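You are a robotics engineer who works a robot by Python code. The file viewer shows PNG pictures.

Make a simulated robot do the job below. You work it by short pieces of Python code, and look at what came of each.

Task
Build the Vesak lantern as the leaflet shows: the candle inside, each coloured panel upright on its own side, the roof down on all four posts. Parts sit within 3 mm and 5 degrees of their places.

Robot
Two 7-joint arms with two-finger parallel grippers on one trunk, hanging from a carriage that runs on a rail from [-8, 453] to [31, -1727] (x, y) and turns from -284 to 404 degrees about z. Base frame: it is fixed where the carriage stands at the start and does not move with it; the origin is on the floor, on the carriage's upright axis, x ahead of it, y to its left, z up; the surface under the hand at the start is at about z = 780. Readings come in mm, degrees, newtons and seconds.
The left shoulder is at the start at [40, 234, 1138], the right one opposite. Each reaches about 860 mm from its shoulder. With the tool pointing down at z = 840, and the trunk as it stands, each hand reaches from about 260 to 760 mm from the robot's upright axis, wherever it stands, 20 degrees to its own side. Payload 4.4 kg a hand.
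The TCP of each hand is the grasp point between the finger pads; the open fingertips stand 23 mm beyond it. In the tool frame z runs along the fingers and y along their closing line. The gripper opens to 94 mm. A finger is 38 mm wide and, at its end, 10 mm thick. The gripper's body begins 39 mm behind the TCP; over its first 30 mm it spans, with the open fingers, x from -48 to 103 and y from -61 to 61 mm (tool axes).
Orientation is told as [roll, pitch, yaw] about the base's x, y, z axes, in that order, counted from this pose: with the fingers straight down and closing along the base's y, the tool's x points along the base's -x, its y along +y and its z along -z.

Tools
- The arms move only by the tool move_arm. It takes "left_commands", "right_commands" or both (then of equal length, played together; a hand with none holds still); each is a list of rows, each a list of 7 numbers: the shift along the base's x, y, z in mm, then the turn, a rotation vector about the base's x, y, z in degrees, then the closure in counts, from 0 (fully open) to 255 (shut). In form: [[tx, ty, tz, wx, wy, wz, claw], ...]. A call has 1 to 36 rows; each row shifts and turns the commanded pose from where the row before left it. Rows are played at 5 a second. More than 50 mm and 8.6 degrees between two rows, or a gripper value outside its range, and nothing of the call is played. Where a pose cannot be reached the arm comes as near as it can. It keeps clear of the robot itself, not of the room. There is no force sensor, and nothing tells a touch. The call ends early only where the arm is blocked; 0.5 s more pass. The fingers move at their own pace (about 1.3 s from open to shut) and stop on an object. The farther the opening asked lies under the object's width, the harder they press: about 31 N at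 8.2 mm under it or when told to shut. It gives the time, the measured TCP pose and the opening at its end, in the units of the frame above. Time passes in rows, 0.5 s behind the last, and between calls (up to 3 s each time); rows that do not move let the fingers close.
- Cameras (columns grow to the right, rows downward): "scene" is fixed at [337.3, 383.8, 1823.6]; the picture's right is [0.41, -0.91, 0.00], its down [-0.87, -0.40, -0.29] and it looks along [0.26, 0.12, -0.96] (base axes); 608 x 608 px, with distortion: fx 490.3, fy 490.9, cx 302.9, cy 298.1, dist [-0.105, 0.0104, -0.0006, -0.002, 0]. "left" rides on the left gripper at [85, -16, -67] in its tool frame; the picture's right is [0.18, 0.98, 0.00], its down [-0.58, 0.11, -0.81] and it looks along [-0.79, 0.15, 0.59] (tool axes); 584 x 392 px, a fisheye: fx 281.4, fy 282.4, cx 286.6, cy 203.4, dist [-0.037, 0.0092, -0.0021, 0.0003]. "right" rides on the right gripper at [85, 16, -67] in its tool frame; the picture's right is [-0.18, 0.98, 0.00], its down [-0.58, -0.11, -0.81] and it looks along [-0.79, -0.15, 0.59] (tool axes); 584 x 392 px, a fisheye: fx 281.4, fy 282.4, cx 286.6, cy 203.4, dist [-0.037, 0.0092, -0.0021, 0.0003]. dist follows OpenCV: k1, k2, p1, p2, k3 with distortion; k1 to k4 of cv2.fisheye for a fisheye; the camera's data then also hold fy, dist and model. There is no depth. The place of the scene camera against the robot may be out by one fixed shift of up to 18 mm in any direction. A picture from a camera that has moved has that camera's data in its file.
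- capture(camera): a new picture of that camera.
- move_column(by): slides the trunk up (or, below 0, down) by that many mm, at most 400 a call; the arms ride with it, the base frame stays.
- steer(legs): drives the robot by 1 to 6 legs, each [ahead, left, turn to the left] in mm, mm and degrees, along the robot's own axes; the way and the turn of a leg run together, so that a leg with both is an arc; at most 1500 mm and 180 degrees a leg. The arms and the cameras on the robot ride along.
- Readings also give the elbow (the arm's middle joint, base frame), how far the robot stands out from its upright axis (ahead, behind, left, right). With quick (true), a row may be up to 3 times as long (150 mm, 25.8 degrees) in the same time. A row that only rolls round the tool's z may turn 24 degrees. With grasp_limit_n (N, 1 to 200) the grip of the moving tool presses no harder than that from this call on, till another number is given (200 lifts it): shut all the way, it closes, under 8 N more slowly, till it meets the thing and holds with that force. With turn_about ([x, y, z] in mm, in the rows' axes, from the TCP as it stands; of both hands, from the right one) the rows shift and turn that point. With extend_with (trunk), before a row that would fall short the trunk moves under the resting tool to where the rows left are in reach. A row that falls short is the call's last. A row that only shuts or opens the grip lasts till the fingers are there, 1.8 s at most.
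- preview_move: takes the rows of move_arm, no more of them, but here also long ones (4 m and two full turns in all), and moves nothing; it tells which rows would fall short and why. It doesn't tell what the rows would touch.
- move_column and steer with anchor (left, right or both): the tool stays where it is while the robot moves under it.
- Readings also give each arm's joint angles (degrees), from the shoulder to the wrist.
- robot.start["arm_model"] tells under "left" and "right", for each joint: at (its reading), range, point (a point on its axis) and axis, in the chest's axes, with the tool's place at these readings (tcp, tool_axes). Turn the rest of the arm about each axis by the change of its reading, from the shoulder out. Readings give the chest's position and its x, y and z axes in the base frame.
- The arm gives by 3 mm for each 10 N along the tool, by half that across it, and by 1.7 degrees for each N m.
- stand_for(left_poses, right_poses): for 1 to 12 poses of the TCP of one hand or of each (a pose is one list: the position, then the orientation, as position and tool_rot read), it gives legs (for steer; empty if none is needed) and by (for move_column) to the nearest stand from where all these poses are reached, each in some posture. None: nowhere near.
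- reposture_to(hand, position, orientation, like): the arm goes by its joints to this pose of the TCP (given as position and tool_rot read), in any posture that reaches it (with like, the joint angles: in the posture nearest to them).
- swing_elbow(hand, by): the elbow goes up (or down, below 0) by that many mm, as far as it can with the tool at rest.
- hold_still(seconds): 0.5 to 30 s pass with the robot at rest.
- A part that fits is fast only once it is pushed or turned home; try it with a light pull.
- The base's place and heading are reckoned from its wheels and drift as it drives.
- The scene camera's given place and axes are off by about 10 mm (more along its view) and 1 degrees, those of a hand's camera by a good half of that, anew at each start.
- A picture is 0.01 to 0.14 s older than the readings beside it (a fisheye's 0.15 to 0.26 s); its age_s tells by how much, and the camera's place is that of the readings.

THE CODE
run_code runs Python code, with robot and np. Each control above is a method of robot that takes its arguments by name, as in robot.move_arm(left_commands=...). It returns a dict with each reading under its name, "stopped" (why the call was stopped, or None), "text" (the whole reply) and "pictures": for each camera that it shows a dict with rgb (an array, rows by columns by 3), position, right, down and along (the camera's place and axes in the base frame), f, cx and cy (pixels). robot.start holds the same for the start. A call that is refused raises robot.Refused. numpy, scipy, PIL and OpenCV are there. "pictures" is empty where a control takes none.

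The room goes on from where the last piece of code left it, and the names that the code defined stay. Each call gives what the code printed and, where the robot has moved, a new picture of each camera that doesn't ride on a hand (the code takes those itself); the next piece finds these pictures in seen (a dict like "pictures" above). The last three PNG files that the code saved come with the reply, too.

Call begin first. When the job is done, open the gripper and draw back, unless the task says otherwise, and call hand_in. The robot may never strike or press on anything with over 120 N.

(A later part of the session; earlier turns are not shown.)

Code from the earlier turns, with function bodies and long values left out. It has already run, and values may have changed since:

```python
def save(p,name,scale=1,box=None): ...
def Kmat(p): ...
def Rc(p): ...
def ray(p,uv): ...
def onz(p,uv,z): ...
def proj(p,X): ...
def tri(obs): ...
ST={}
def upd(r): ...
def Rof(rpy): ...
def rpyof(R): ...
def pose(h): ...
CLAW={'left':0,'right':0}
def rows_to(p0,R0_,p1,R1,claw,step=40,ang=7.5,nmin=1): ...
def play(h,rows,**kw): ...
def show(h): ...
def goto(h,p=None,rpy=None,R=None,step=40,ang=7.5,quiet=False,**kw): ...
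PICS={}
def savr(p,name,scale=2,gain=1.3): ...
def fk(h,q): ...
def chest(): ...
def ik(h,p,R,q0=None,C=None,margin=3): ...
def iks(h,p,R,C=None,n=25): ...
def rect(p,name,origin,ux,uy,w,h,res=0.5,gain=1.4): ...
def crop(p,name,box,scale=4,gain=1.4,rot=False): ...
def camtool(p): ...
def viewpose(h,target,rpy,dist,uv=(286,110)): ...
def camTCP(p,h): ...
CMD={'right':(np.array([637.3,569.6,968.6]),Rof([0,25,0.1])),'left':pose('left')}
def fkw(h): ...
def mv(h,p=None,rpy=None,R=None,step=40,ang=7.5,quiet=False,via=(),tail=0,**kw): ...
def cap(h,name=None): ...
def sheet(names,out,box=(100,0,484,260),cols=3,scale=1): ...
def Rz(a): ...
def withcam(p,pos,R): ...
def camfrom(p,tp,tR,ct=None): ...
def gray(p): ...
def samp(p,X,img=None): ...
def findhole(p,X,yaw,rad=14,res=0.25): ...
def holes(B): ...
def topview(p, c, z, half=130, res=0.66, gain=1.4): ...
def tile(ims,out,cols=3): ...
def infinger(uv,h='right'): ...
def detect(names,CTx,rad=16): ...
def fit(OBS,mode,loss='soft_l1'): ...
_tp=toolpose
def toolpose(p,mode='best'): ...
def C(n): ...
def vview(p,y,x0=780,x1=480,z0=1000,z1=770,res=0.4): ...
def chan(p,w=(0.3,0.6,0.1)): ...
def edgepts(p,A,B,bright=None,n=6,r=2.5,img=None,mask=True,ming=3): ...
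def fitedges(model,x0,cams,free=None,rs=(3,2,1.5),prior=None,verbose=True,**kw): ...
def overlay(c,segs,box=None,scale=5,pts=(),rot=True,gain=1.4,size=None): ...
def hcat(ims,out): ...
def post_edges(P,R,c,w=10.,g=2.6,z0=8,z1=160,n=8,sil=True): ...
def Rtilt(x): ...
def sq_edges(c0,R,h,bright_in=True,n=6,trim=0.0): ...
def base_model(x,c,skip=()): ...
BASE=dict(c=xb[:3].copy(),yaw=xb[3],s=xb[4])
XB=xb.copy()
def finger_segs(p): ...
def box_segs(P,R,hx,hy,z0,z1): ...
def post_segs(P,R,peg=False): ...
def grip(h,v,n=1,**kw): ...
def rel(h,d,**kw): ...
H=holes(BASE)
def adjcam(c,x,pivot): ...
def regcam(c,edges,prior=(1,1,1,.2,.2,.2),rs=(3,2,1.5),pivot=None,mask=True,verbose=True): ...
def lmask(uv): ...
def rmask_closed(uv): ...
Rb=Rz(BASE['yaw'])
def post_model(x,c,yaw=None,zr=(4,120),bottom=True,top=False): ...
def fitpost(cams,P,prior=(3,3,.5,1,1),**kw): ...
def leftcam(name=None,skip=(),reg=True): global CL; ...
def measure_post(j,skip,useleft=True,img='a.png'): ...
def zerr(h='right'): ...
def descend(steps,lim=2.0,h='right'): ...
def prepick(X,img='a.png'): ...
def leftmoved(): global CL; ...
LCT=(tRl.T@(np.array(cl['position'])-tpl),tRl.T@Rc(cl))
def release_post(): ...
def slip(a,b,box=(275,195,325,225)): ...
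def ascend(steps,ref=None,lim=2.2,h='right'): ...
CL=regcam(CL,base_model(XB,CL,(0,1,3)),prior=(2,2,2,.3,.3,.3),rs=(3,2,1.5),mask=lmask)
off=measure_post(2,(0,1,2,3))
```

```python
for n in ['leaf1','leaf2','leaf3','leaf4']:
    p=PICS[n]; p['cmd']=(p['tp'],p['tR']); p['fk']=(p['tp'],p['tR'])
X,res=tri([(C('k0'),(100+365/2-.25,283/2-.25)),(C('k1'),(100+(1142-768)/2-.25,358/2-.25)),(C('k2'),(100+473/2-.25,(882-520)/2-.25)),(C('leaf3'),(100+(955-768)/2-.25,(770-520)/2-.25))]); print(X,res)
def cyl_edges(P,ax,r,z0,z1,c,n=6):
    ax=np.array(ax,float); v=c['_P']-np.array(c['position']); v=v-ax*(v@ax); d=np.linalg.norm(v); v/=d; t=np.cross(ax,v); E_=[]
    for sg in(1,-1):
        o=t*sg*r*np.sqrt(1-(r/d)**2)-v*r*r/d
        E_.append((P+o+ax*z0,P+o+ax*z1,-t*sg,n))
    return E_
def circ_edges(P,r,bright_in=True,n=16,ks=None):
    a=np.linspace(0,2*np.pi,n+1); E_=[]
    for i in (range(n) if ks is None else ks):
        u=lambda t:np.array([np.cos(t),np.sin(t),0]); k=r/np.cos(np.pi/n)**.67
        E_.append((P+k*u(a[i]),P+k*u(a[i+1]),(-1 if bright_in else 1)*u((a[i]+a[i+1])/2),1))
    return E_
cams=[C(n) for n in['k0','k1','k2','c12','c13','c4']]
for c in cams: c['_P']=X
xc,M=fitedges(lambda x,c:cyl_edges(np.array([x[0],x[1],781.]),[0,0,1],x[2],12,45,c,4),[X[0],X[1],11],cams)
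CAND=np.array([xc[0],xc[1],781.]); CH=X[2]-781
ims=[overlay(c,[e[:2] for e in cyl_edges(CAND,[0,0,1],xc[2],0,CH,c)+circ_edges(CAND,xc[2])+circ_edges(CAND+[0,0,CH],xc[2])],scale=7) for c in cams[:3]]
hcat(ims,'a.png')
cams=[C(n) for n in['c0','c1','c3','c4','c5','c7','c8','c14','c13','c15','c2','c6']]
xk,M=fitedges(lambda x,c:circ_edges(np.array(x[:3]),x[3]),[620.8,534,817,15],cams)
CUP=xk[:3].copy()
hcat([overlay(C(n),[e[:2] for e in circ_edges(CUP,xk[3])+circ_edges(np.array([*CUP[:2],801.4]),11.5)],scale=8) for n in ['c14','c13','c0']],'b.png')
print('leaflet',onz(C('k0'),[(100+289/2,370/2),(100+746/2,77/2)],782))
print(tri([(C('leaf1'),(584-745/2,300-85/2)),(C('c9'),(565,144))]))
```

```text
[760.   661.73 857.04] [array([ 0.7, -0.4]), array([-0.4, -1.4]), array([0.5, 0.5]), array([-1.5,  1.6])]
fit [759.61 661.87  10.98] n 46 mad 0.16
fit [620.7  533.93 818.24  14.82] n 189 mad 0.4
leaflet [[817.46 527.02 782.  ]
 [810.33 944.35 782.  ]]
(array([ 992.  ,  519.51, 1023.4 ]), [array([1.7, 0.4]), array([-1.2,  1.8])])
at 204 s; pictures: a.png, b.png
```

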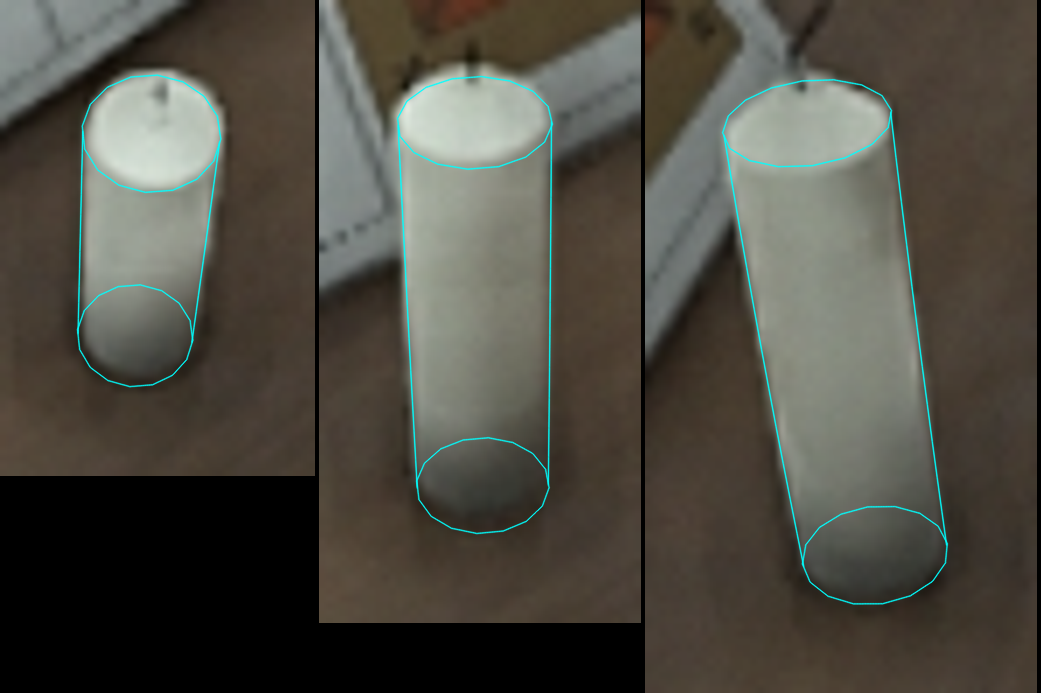

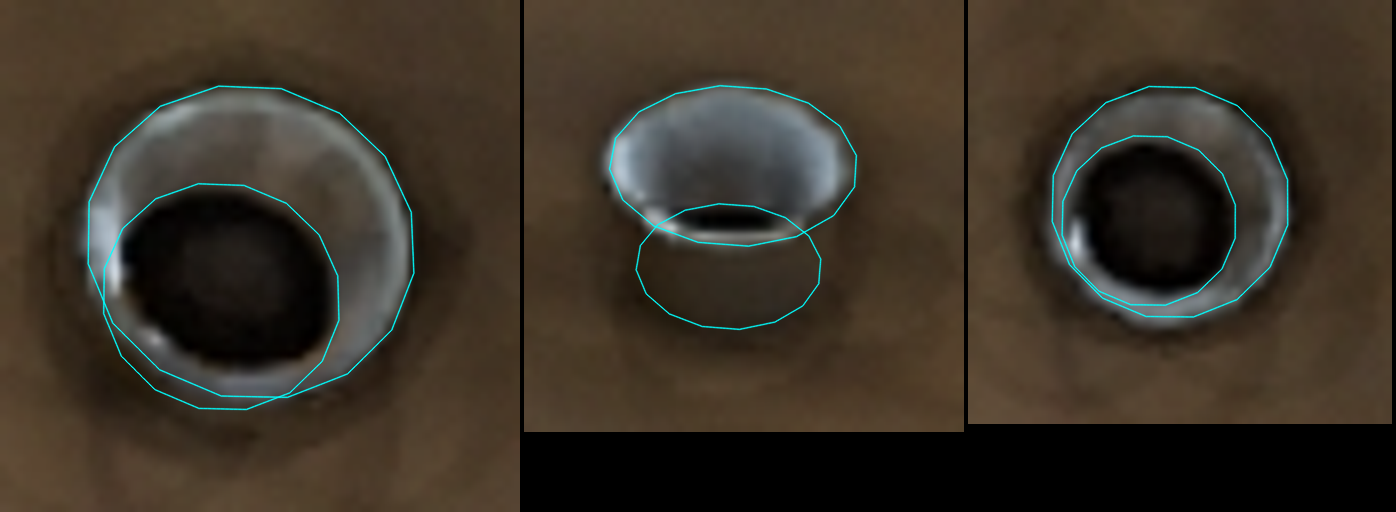

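```python
mv('right',[660,730,1040],[0,0,-90],quiet=True)
e0=np.array(ST['right_position'])
r=upd(robot.move_column(by=100,anchor='both')); print(r['text'])
print(pose('right')[0]-CMD['right'][0],pose('left')[0]-CMD['left'][0])
```

```text
t: 207.1
left_position: [437.6, 541.7, 847.5]
left_tool_rot: [0.0, -25.1, -21.7]
left_finger_gap: 94.1
left_joint angles: [64.9, -22.8, -107.9, 71.6, 58.3, -53.5, 27.7]
left_elbow: [129.6, 767.1, 1081.1]
right_position: [658.7, 733.7, 1039.1]
right_tool_rot: [0.0, 0.0, -89.8]
right_finger_gap: 94.2
right_joint angles: [75.0, 49.3, -69.8, 75.6, -101.7, 95.9, -10.1]
right_elbow: [571.7, 422.9, 1170.6]
trunk travel left (down, up): [-372.0, 398.0]
robot x, y, heading: [-7.1, 450.3, 55.8]
stands out: [719.0, 94.0, 309.0, 574.0]
chest position: [-7.8, 450.3, 1231.6]
chest axes: [[0.5585, 0.8295, 0.0001], [-0.8295, 0.5585, -0.0001], [-0.0001, 0.0, 1.0]]
[-1.3  3.7 -0.9] [ 2.6  1.7 -2.5]
at 207 s; pictures: scene
```

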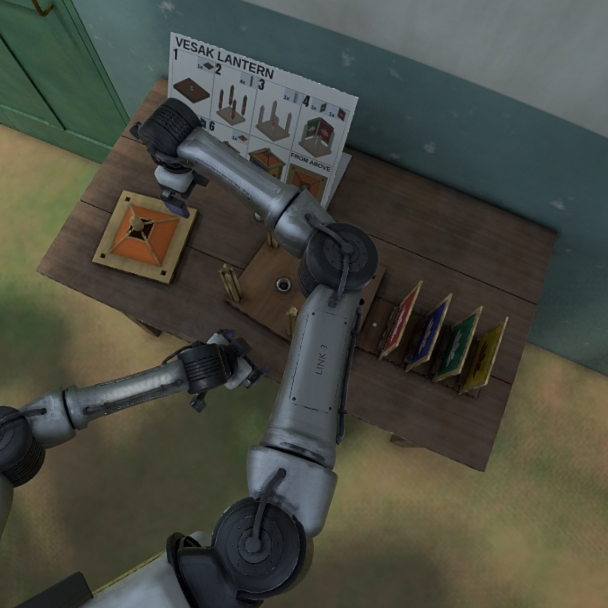

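```python
r=upd(robot.swing_elbow(hand='right',by=130)); show('right')
CMD['left']=(CMD['left'][0]+[2,1,-1.5],CMD['left'][1])
mv('left',[400,640,960],[0,-35,0],quiet=True)
mv('left',[420,730,1110],[0,-58,0],tail=2)
CLAW['right']=160
mv('right',[660,730,1040],[0,0,-90],tail=6)
def CLft(n):
    p=PICS[n]; tp,tR=toolpose(p); return withcam(p,tp+tR@LCT[0],tR@LCT[1])
cap('left','s0')
tp0=CMD['right'][0].copy()
mv('right',[660,730,1040],[0,0,-180],tail=2); cap('left','s1'); show('right')
def grid(im,res,step=20,x0=0,y0=0):
    im=im.copy()
    for k in np.arange(0,im.shape[1]*res,step): im[:,int(k/res)]=im[:,int(k/res)]*0.5+np.array([0,127,127])
    for k in np.arange(0,im.shape[0]*res,step): im[int(k/res)]=im[int(k/res)]*0.5+np.array([0,127,127])
    return im
ims=[grid(rect(CLft(n),None,tp0+[0,140,240],[0,-1,0],[0,0,-1],280,280,0.5,1.6),0.5) for n in['s0','s1']]
hcat(ims,'a.png')
```

```text
right [ 658.6  733.6 1039.1] [  0.    0.  -89.8] gap 94.2 q [ 107.    46.1 -126.2   75.5  -71.8   70.7  -11.6] elb [ 569.   432.  1298.5]
left cmd [ 420.  730. 1110.] [  0. -58.   0.] err [ 0.6 -1.4  0.8] [-0.05 -0.2   0.02] fkerr [ 0.54 -1.32  2.66] gap 94.1 elbz 1173.8
right cmd [ 660.  730. 1040.] [  0.   0. -90.] err [-1.2  3.8 -0.5] [0.  0.  0.2] fkerr [-0.25  3.47 -0.37] gap 35.2 elbz 1299.2
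right cmd [ 660.  730. 1040.] [   0.    0. -180.] err [-1.1  3.3 -0.9] [ 0.1 -0.1 -0.2] fkerr [ 0.53  2.54 -0.1 ] gap 35.2 elbz 1294.3
right [ 658.9  733.3 1039.1] [ -0.1   0.1 179.8] gap 35.2 q [ 107.1   46.5 -125.3   75.8  -72.3   71.4   78.9] elb [ 571.6  433.9 1294.3]
at 217 s; pictures: scene, a.png
```

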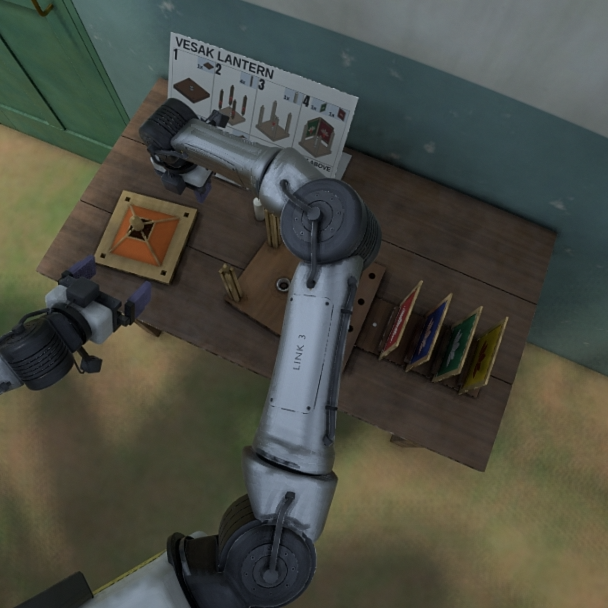

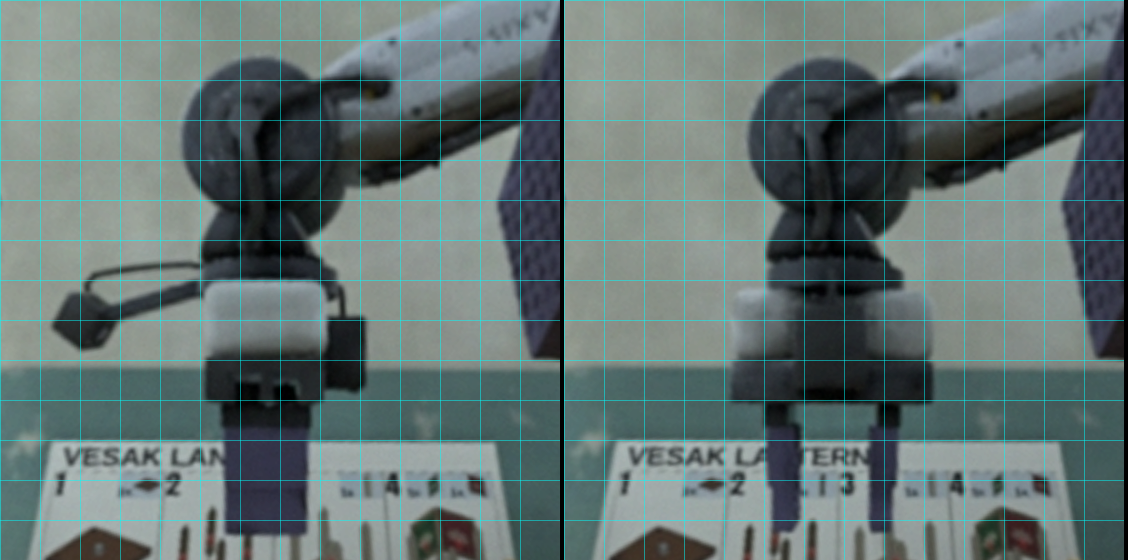

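```python
CMD['right']=(CMD['right'][0]+[-0.5,2.6,-0.5],CMD['right'][1])
CLAW['right']=125
mv('right',[740,680,1060],[0,0,-40],quiet=True)
mv('right',[CAND[0],CAND[1],1040],[0,0,-40],quiet=True)
mv('left',[400,660,960],[0,-35,0],quiet=True)
mv('left',[440,690,900],[0,-30,-10],tail=2)
mv('right',[CAND[0],CAND[1],930],[0,0,-40],step=25,tail=2); show('right')
p=cap('right','k3'); c=C(p); c['_P']=CAND
hcat([overlay(c,finger_segs(p)+[e[:2] for e in cyl_edges(CAND,[0,0,1],11,0,CH,c)+circ_edges(CAND+[0,0,CH],11)],box=(130,20,400,260),scale=4)],'a.png')
crop(cap('left'),'b.png',(0,0,584,280),2,1.2,True);
```

```text
left cmd [440. 690. 900.] [ -0. -30. -10.] err [-1.1 -2.1  1.2] [-0.05 -0.3   0.  ] fkerr [-0.66 -2.04  2.41] gap 94.1 elbz 1113.9
right cmd [759.61 661.87 930.  ] [  0.   0. -40.] err [ 0.99 -0.17  0.3 ] [ 0.08 -0.06  0.3 ] fkerr [ 0.12 -0.38  1.84] gap 48.7 elbz 1213.8
right [760.6 661.7 930.3] [  0.1   0.  -39.7] gap 48.7 q [  88.2   50.3 -115.7   56.1  -75.1   66.9  -81.2] elb [ 577.9  417.7 1213.8]
at 226 s; pictures: scene, a.png, b.png
```

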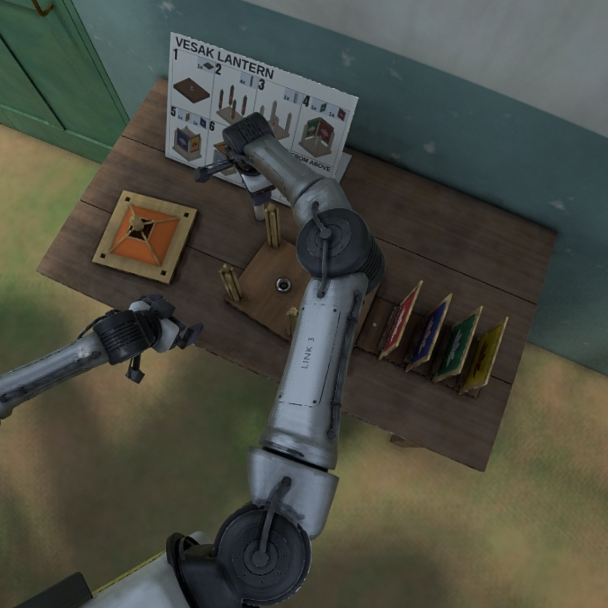

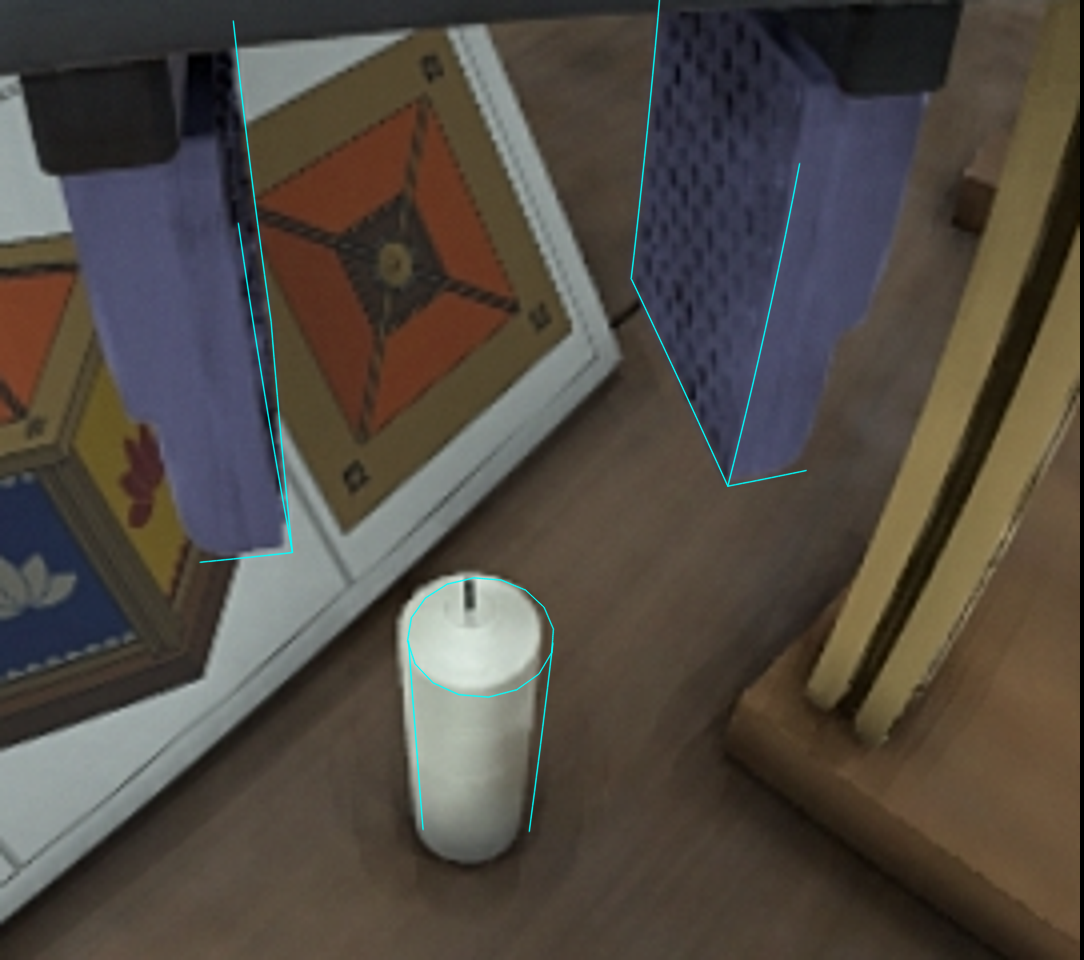

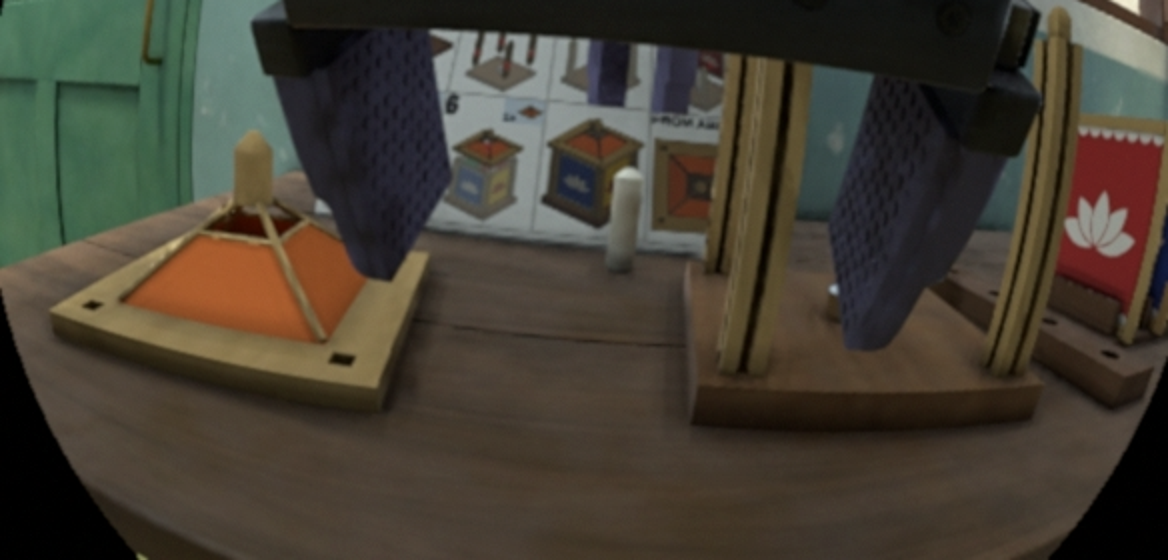

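```python
mv('right',[CAND[0]+0.3,CAND[1]+0.9,890],step=15,quiet=True)
mv('right',[CAND[0]+0.3,CAND[1]+0.9,853],step=12,tail=2); show('right')
p=cap('right','k4'); c=C(p); c['_P']=CAND; tp,tR=toolpose(p); T=np.array([tp[0],tp[1],781.])
hcat([overlay(c,finger_segs(p)+[e[:2] for e in cyl_edges(T,[0,0,1],11,0,CH,c)+circ_edges(T+[0,0,CH],11)],box=(130,20,400,260),scale=4)],'a.png')
```

```text
right cmd [759.91 662.77 853.  ] [  0.   0. -40.] err [-0.31 -0.27  0.9 ] [ 0.08 -0.06  0.3 ] fkerr [-1.28  0.62  1.22] gap 48.7 elbz 1161.3
right [759.6 662.5 853.9] [  0.1   0.  -39.7] gap 48.7 q [  78.1   45.  -113.5   46.   -72.8   61.3  -85.9] elb [ 564.1  443.5 1161.3]
at 229 s; pictures: scene, a.png
```

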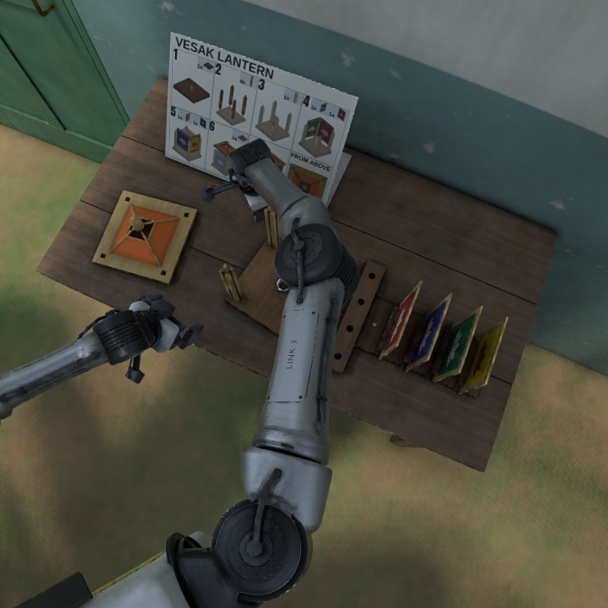

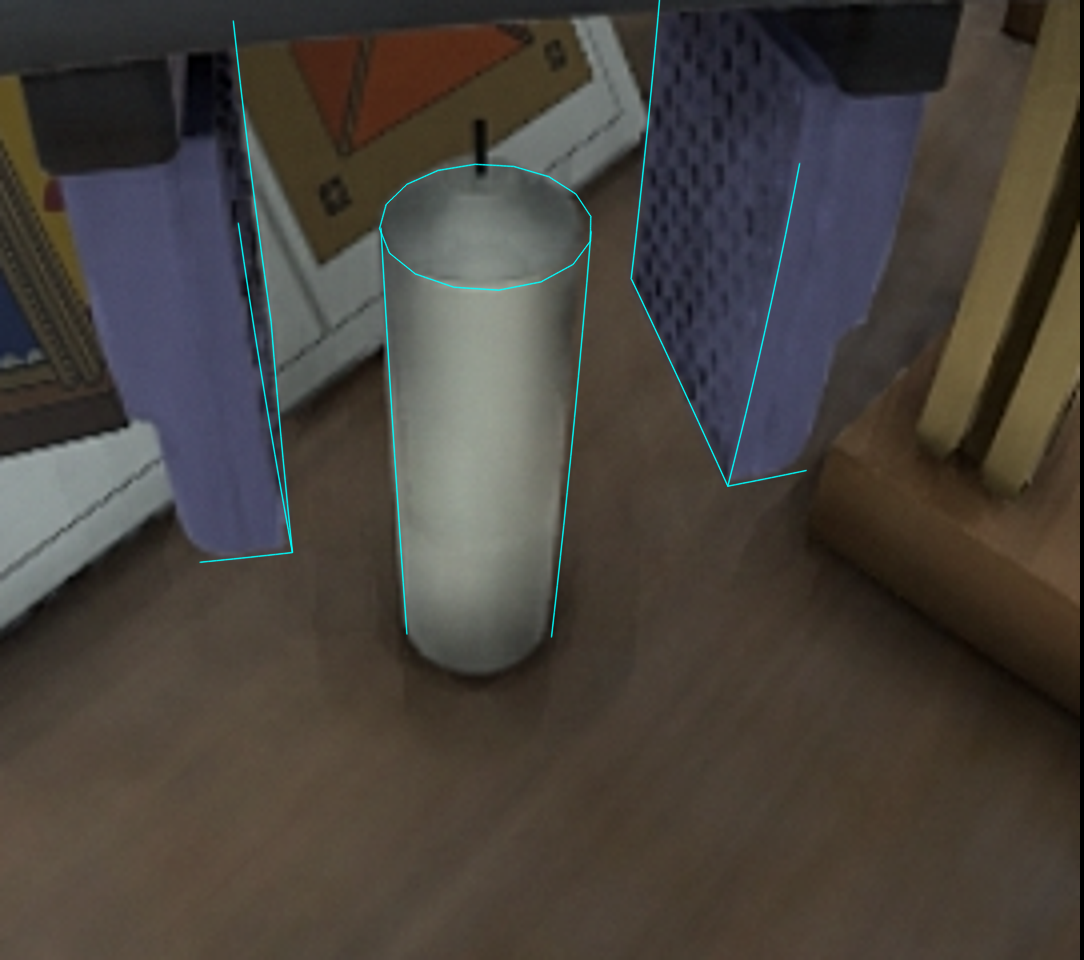

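```python
grip('right',255,5,grasp_limit_n=20); p=cap('right','k5'); DZC=toolpose(p)[0][2]-781; print(DZC)
rel('right',[0,0,30],step=10,quiet=True); cap('right','k6')
mv('right',[CAND[0],CAND[1],1100],step=30,quiet=True)
mv('right',[CUP[0],CUP[1],1100],[0,0,-98.1],step=30,quiet=True); show('right')
mv('left',[440,560,870],[0,-25,-15],quiet=True)
mv('right',[CUP[0],CUP[1],990],step=25,quiet=True); show('right')
hcat([np.array(crop(PICS[n],None,(210,60,350,260),4,1.4,True)) for n in ['k5','k6']]+[np.array(crop(cap('right'),None,(210,60,350,260),4,1.4,True))],'a.png')
```

```text
gap 21.2 err [-0.21 -0.17  1.  ] fkerr [-0.81  0.32  1.34]
72.85223838524973
right [ 619.4  534.9 1100.8] [  0.2  -0.1 -98. ] gap 21.2 q [ 121.    81.1 -120.   110.8  -85.6   89.1    2.5] elb [ 558.9  215.7 1264.4]
right [621.9 535.8 989.2] [  0.1  -0.2 -97.9] gap 21.2 q [ 107.6   79.3 -123.9  108.9  -92.5   73.4    2.9] elb [ 564.7  226.9 1247.1]
at 239 s; pictures: scene, a.png
```

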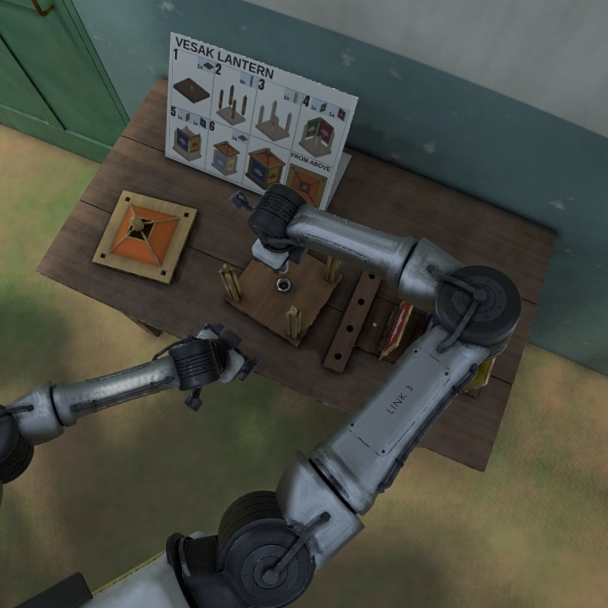

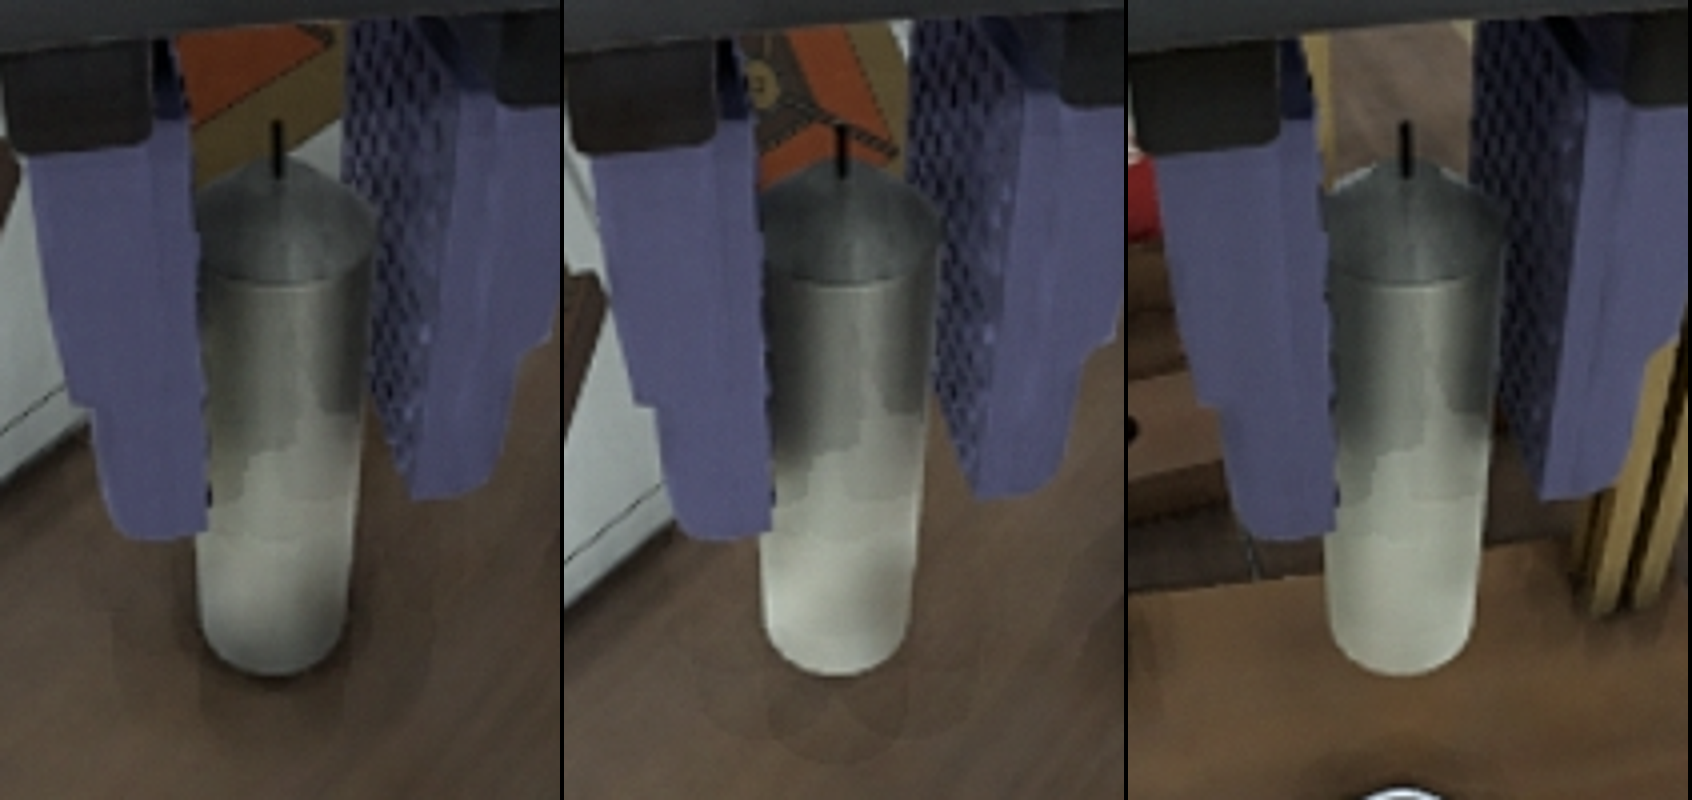

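```python
mv('right',[CUP[0],CUP[1]-0.7,899],step=20,tail=2); show('right')
def meas_candle():
    p=cap('right','last'); tp,tR=toolpose(p)
    cr=regcam(C(p),base_model(XB,None,skip=(0,1,2,3))+circ_edges(CUP,14.82),mask=lambda uv:rmask_closed(uv) or (260<uv[0]<305 and uv[1]>88),rs=(2.5,1.5))
    leftmoved(); cl_=regcam(CL,base_model(XB,CL,(0,1,2,3)),prior=(2,2,2,.3,.3,.3),rs=(3,2,1.5),mask=lmask)
    P=np.array([CUP[0],CUP[1],tp[2]-DZC]); cams=[cr,cl_]
    for c in cams: c['_P']=P
    x,M=fitedges(lambda x,c:cyl_edges(np.array([x[0],x[1],P[2]]),[0,0,1],x[2],4,35,c,4),[P[0],P[1],11],cams,mask=False)
    P[:2]=x[:2]; ims=[]
    for c in cams:
        u=proj(c,CUP+[0,0,5])[0].astype(int)
        ims.append(overlay(c,[e[:2] for e in cyl_edges(P,[0,0,1],11,0,CH,c)+circ_edges(P,11)+circ_edges(CUP,14.82)],box=(u[0]-35,u[1]-35,u[0]+35,u[1]+45),scale=8))
    hcat(ims,'a.png'); print('off',P[:2]-CUP[:2],'bottom z',P[2]); return P[:2]-CUP[:2]
off=meas_candle()
```

```text
right cmd [620.7  533.23 899.  ] [  0.    0.  -98.1] err [-0.5   0.87  1.3 ] [-0.23 -0.17  0.2 ] fkerr [0.03 2.15 0.78] gap 21.2 elbz 1224.9
right [620.2 534.1 900.3] [  0.2  -0.2 -97.9] gap 21.2 q [  96.5   75.  -125.9  104.4  -96.4   60.9    4.5] elb [ 571.6  256.1 1224.9]
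reg [-0.6   1.74 -0.46 -0.04 -0.03  0.02] n 18 mad 0.06
reg [-1.27  0.05 -0.39 -0.28 -0.21  0.08] n 7 mad 0.08
fit [620.24 533.94  11.1 ] n 14 mad 0.21
off [-0.46  0.01] bottom z 827.4640527287696
at 241 s; pictures: scene, a.png
```

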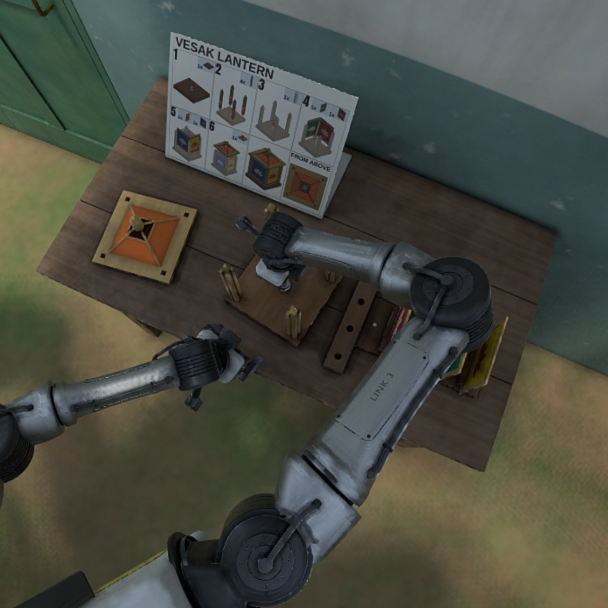

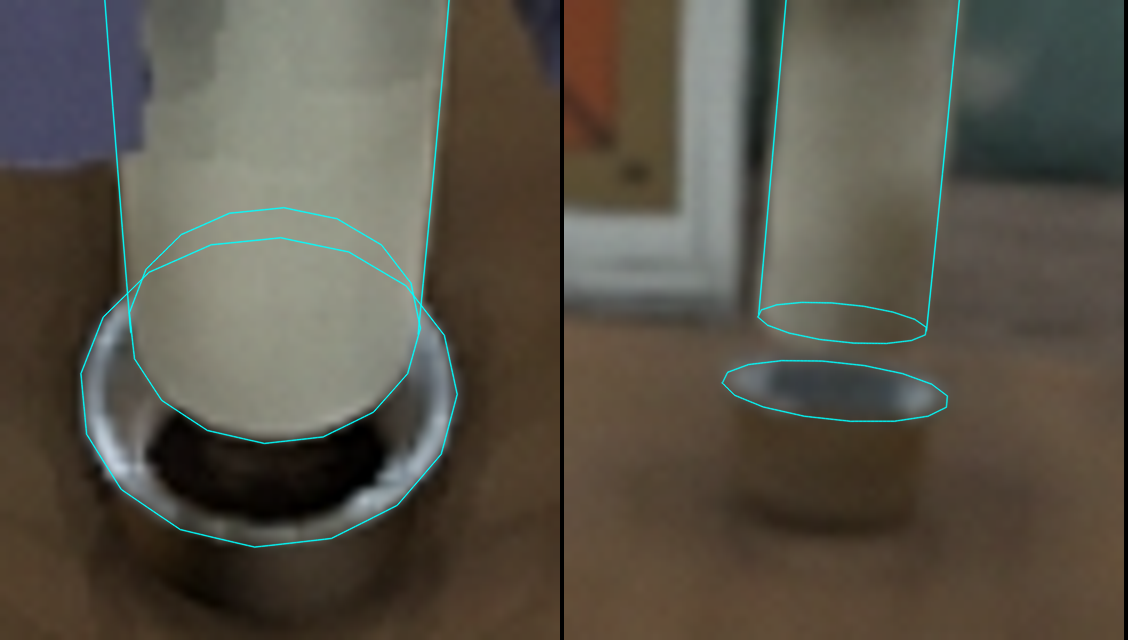

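```python
rel('right',[0.5,0,0],quiet=True)
descend([8,5,4,3,3,2,2,2,2],lim=2.8)
p=PICS['last']; print('bottom z',np.mean([_tp(p,m)[0][2] for m in ['read','cam','fk']])-DZC)
hcat([np.array(crop(PICS[n],None,(210,60,350,260),4,1.4,True)) for n in ['k5','last']],'a.png')
```

```text
start [621.2  533.23 899.  ] [0.22 1.2  0.82] [ 0.58  0.71 -0.04]
z 891.0 mean [-0.75  0.09 -0.69] fk [-0.96  0.32 -0.28] gap 21.2
z 886.0 mean [-0.63 -0.38 -0.42] fk [-0.39  0.32  0.06] gap 21.2
z 882.0 mean [-0.28 -0.77  0.88] fk [-0.79  0.04  1.01] gap 21.2
z 879.0 mean [ 0.68  0.2  -0.41] fk [-0.38  0.19 -0.27] gap 21.2
z 876.0 mean [-0.21 -0.07  0.08] fk [-1.09  0.9   0.64] gap 21.2
z 874.0 mean [-0.47 -0.    0.44] fk [-1.56  1.02  1.39] gap 21.2
z 872.0 mean [-0.53  0.16  1.66] fk [-1.56  0.8   2.96] gap 21.2
z 870.0 mean [-0.3   0.05  3.73] fk [-0.69  0.48  5.21] gap 21.2
resistance
bottom z 801.6972342663092
at 246 s; pictures: scene, a.png
```

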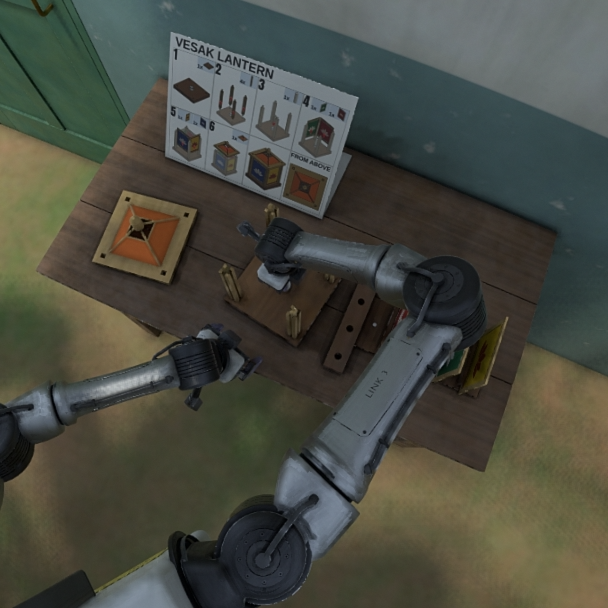

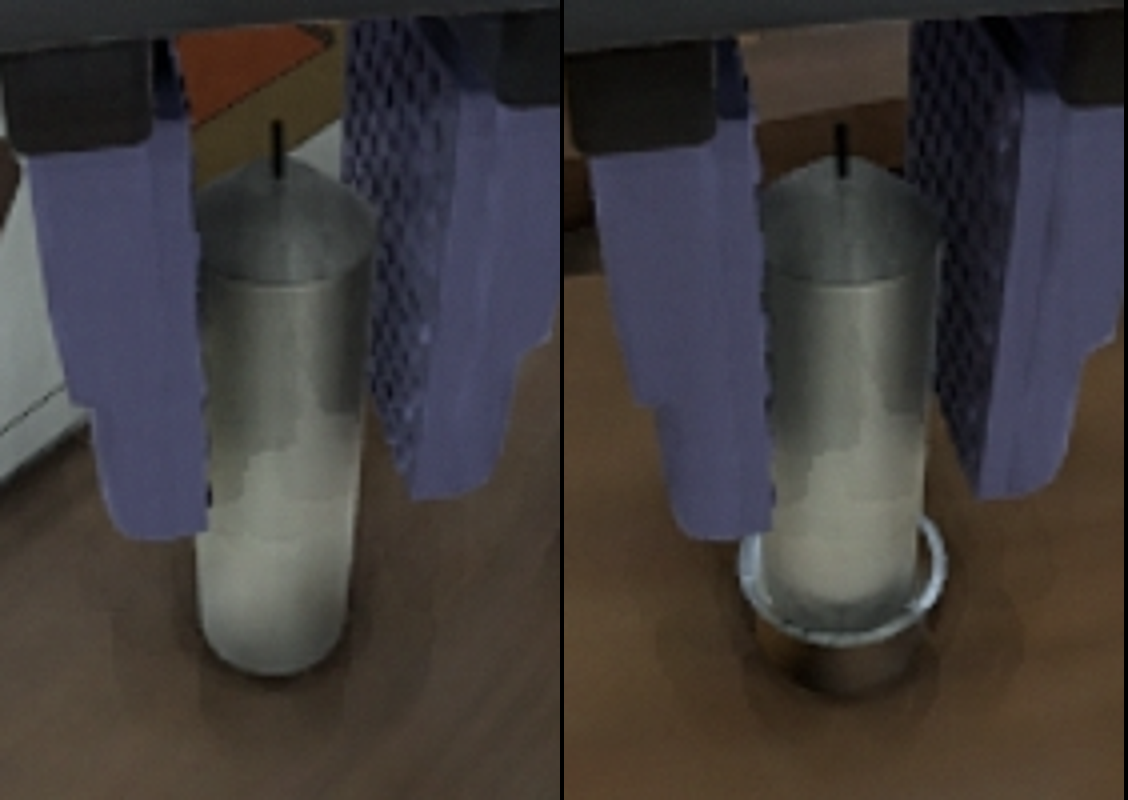

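```python
rel('right',[0,0,3],step=3,quiet=True)
grip('right',125,3,grasp_limit_n=200)
rel('right',[0,0,40],step=15,quiet=True); cap('right','k7')
mv('right',[CUP[0],CUP[1],1060],step=30,quiet=True)
CLAW['right']=0
mv('right',[640,545,1120],[0,22,-98],tail=2); cap('right','t0')
mv('right',[640,380,1060],[0,0,-90],tail=2); cap('right','q0')
mv('right',[640,230,1040],[0,15,-90],tail=2); cap('right','q1')
mv('right',[560,240,1040],[0,0,0],tail=2); cap('right','q2')
mv('right',[560,130,1040],[0,0,0],tail=2); cap('right','q3')
ims=[np.array(crop(PICS[n],None,(90,0,494,260),2,1.3,True)) for n in['k7','t0','q0','q1','q2','q3']]; tile(ims,'a.png',2)
```

```text
gap 48.2 err [-0.3  -0.33  0.  ] fkerr [-0.64 -0.35  1.49]
right cmd [ 640.  545. 1120.] [  0.  22. -98.] err [ 0.1 -0.4  1. ] [ 0.2  -0.03  0.3 ] fkerr [-0.29  0.43  1.63] gap 93.8 elbz 1239.7
right cmd [ 640.  380. 1060.] [  0.   0. -90.] err [-0.1 -1.1  2.4] [-0.1  0.3  0.4] fkerr [ 0.78 -1.85  1.83] gap 93.8 elbz 1205.5
right cmd [ 640.  230. 1040.] [  0.  15. -90.] err [-0.1 -0.7 -0.3] [0.2  0.1  0.43] fkerr [ 0.22  2.15 -0.49] gap 93.8 elbz 1178.1
right cmd [ 560.  240. 1040.] [0. 0. 0.] err [-0.6 -0.6  0.1] [-0.2 -0.1  0.1] fkerr [ 0.73 -1.65  0.8 ] gap 93.8 elbz 1203.1
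right cmd [ 560.  130. 1040.] [0. 0. 0.] err [-0.6  0.  -0.7] [ 0.  -0.1  0.1] fkerr [-1.89 -0.39 -1.51] gap 93.8 elbz 1202.2
at 259 s; pictures: scene, a.png
```

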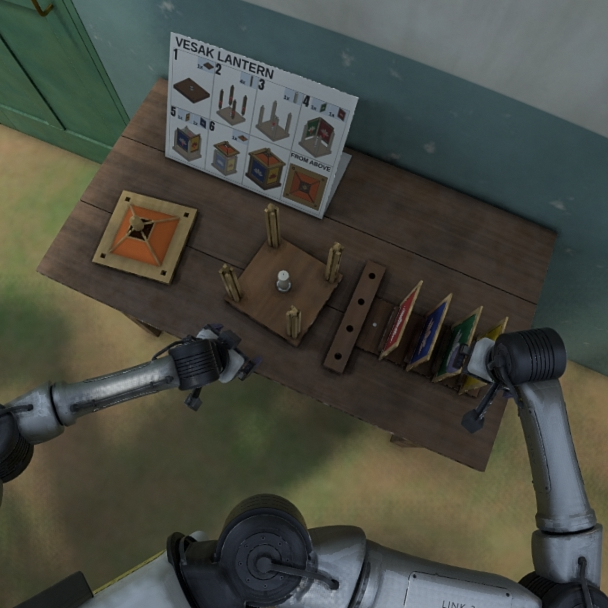

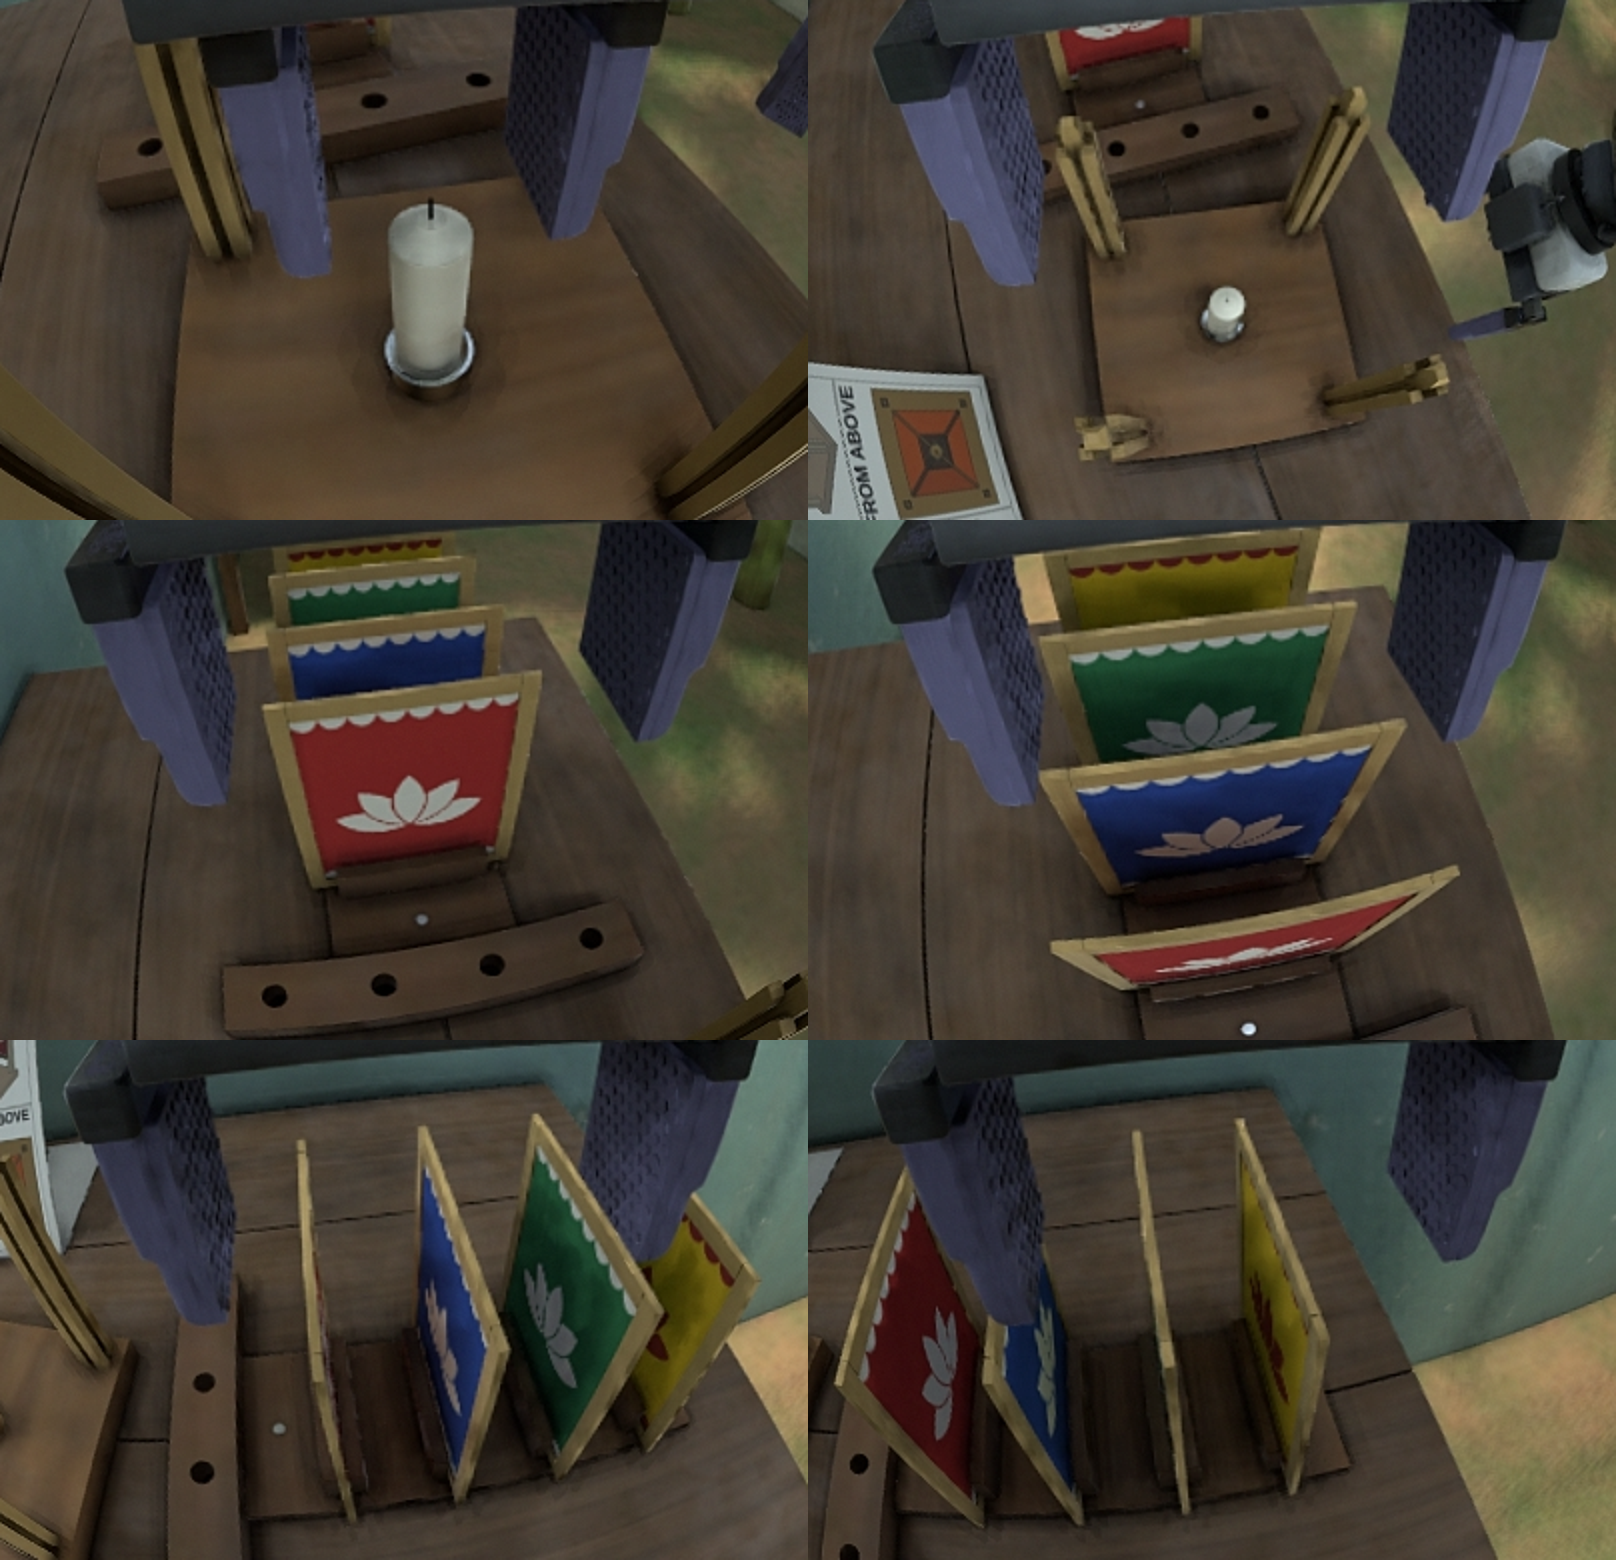

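```python
def U(X,Y): return (494-(X%808)/2-.5,260-(Y%520)/2-.5)
q0,q1,q2,q3=[C('q%d'%i) for i in range(4)]
T={}
T['red']=[tri([(q0,U(265,707)),(q1,U(1052,943)),(q2,U(301,1141))]),tri([(q0,U(541,673)),(q1,U(1457,869)),(q2,U(319,1383)),(q3,U(843,1383))])]
T['blue']=[tri([(q0,U(268,630)),(q1,U(1040,771)),(q2,U(423,1127))]),tri([(q0,U(502,607)),(q1,U(1405,720)),(q2,U(503,1355)),(q3,U(990,1381))])]
T['green']=[tri([(q0,U(271,574)),(q1,U(1040,637)),(q2,U(537,1115)),(q3,U(1137,1132))]),tri([(q0,U(475,558)),(q1,U(1355,602)),(q2,U(659,1315)),(q3,U(1170,1365))])]
T['yellow']=[tri([(q1,U(1044,548)),(q3,U(1240,1120))]),tri([(q2,U(755,1275)),(q3,U(1325,1337))])]
for k,v in T.items(): print(k,v)
print('red bottom',tri([(q0,U(508,860)),(q2,U(352,1520)),(q3,U(980,1525))]))
print('blue bottom',tri([(q1,U(1325,860)),(q2,U(459,1500)),(q3,U(1078,1523))]))
print('green bottom',tri([(q2,U(558,1478)),(q3,U(1186,1512))]))
print('yellow bottom',tri([(q2,U(648,1450)),(q3,U(1294,1495))]))
```

```text
red [(array([699.9 , 275.09, 954.35]), [array([1.8, 0.4]), array([-2.6, -0.3]), array([-0.1, -0.2])]), (array([563.37, 273.17, 953.7 ]), [array([1.9, 0.1]), array([-0.8,  0.4]), array([0. , 0.5]), array([ 1.1, -1.8])])]
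blue [(array([700.66, 213.11, 954.95]), [array([1.7, 0.1]), array([-2.8, -0.2]), array([-0. ,  0.1])]), (array([564.37, 211.5 , 953.82]), [array([0.9, 0.5]), array([-0.5, -0.7]), array([-0.2,  1.3]), array([ 0.2, -2.2])])]
green [(array([701.33, 151.83, 955.63]), [array([ 1.4, -0.2]), array([-2.6,  0.5]), array([0.6, 0.4]), array([-0.4, -0.1])]), (array([565.24, 149.99, 953.92]), [array([1.4, 0.8]), array([-1.2, -0.7]), array([0.3, 0.4]), array([-0.3, -2. ])])]
yellow [(array([703.93,  98.77, 955.86]), [array([-0.5, -1. ]), array([-0.5,  0.9])]), (array([568.72,  97.13, 954.57]), [array([-0.2, -0.9]), array([0.2, 1.1])])]
red bottom (array([563.45, 279.72, 786.92]), [array([2.1, 1. ]), array([ 1.2, -1.2]), array([ 0.4, -1. ])])
blue bottom (array([565.53, 217.48, 789.95]), [array([0.6, 1.2]), array([ 1.2, -1. ]), array([0.2, 0.4])])
green bottom (array([566.83, 154.7 , 787.62]), [array([0. , 0.1]), array([-0. , -0.1])])
yellow bottom (array([566.81,  91.51, 786.41]), [array([-0.1, -0.3]), array([0.1, 0.3])])
at 259 s; pictures: none, as the robot has not moved
```

```python
def posttop_model(x,c):
    # x: base-centre fixed, top offset dx,dy ; edges of grooves on faces to the camera
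    pass
def fit_standing(j,cams,verbose=True):
    P=holes(BASE)[j]
    for c in cams: c['_P']=P
    x,M=fitedges(lambda x,c:post_model(x,c,zr=(10,160),bottom=False),[*P,0,0],cams,free=[0,1,3,4],prior=(.5,.5,.3,2,2),rs=(2.5,1.5),verbose=verbose)
    return x
mv('right',[640,400,1100],[0,0,-45],quiet=True)
VV=[([600,520,1100],[0,5,-8]),([500,530,1060],[0,-10,-8]),([630,600,1100],[0,5,-98]),([640,690,1060],[0,-10,-98])]
for i,(P,rpy) in enumerate(VV):
    mv('right',P,rpy,tail=2,quiet=True); cap('right','t%d'%(i+1))
cams=[regcam(C('t%d'%i),base_model(XB,None,skip=(0,1,2,3))+circ_edges(CUP,14.82),rs=(2.5,1.5)) for i in range(5)]
PX=[fit_standing(j,cams) for j in range(4)]
ims=[overlay(c,sum([post_segs(x[:3],Rtilt([x[3],x[4],0])@Rb) for x in PX],[]),box=(130,0,450,260),scale=3) for c in cams[1:]]; tile(ims,'a.png',2)
```

```text
reg [-0.19 -0.67 -0.9  -0.07 -0.   -0.05] n 38 mad 0.09
reg [-0.44  0.35 -0.76  0.14  0.07  0.14] n 30 mad 0.05
reg [ 0.08 -0.32 -0.38  0.01 -0.14  0.08] n 29 mad 0.12
reg [ 0.07 -1.28 -0.65  0.16  0.12  0.05] n 38 mad 0.31
reg [-0.06 -0.23 -0.02 -0.08  0.01  0.08] n 34 mad 0.23
fit [705.11 597.03 801.38   0.06   0.05] n 76 mad 0.22
fit [684.28 450.33 801.38   0.28   0.07] n 97 mad 0.19
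fit [537.13 470.58 801.38   0.16   0.08] n 88 mad 0.29
fit [557.38 618.36 801.38  -0.03  -0.12] n 73 mad 0.24
at 269 s; pictures: scene, a.png
```

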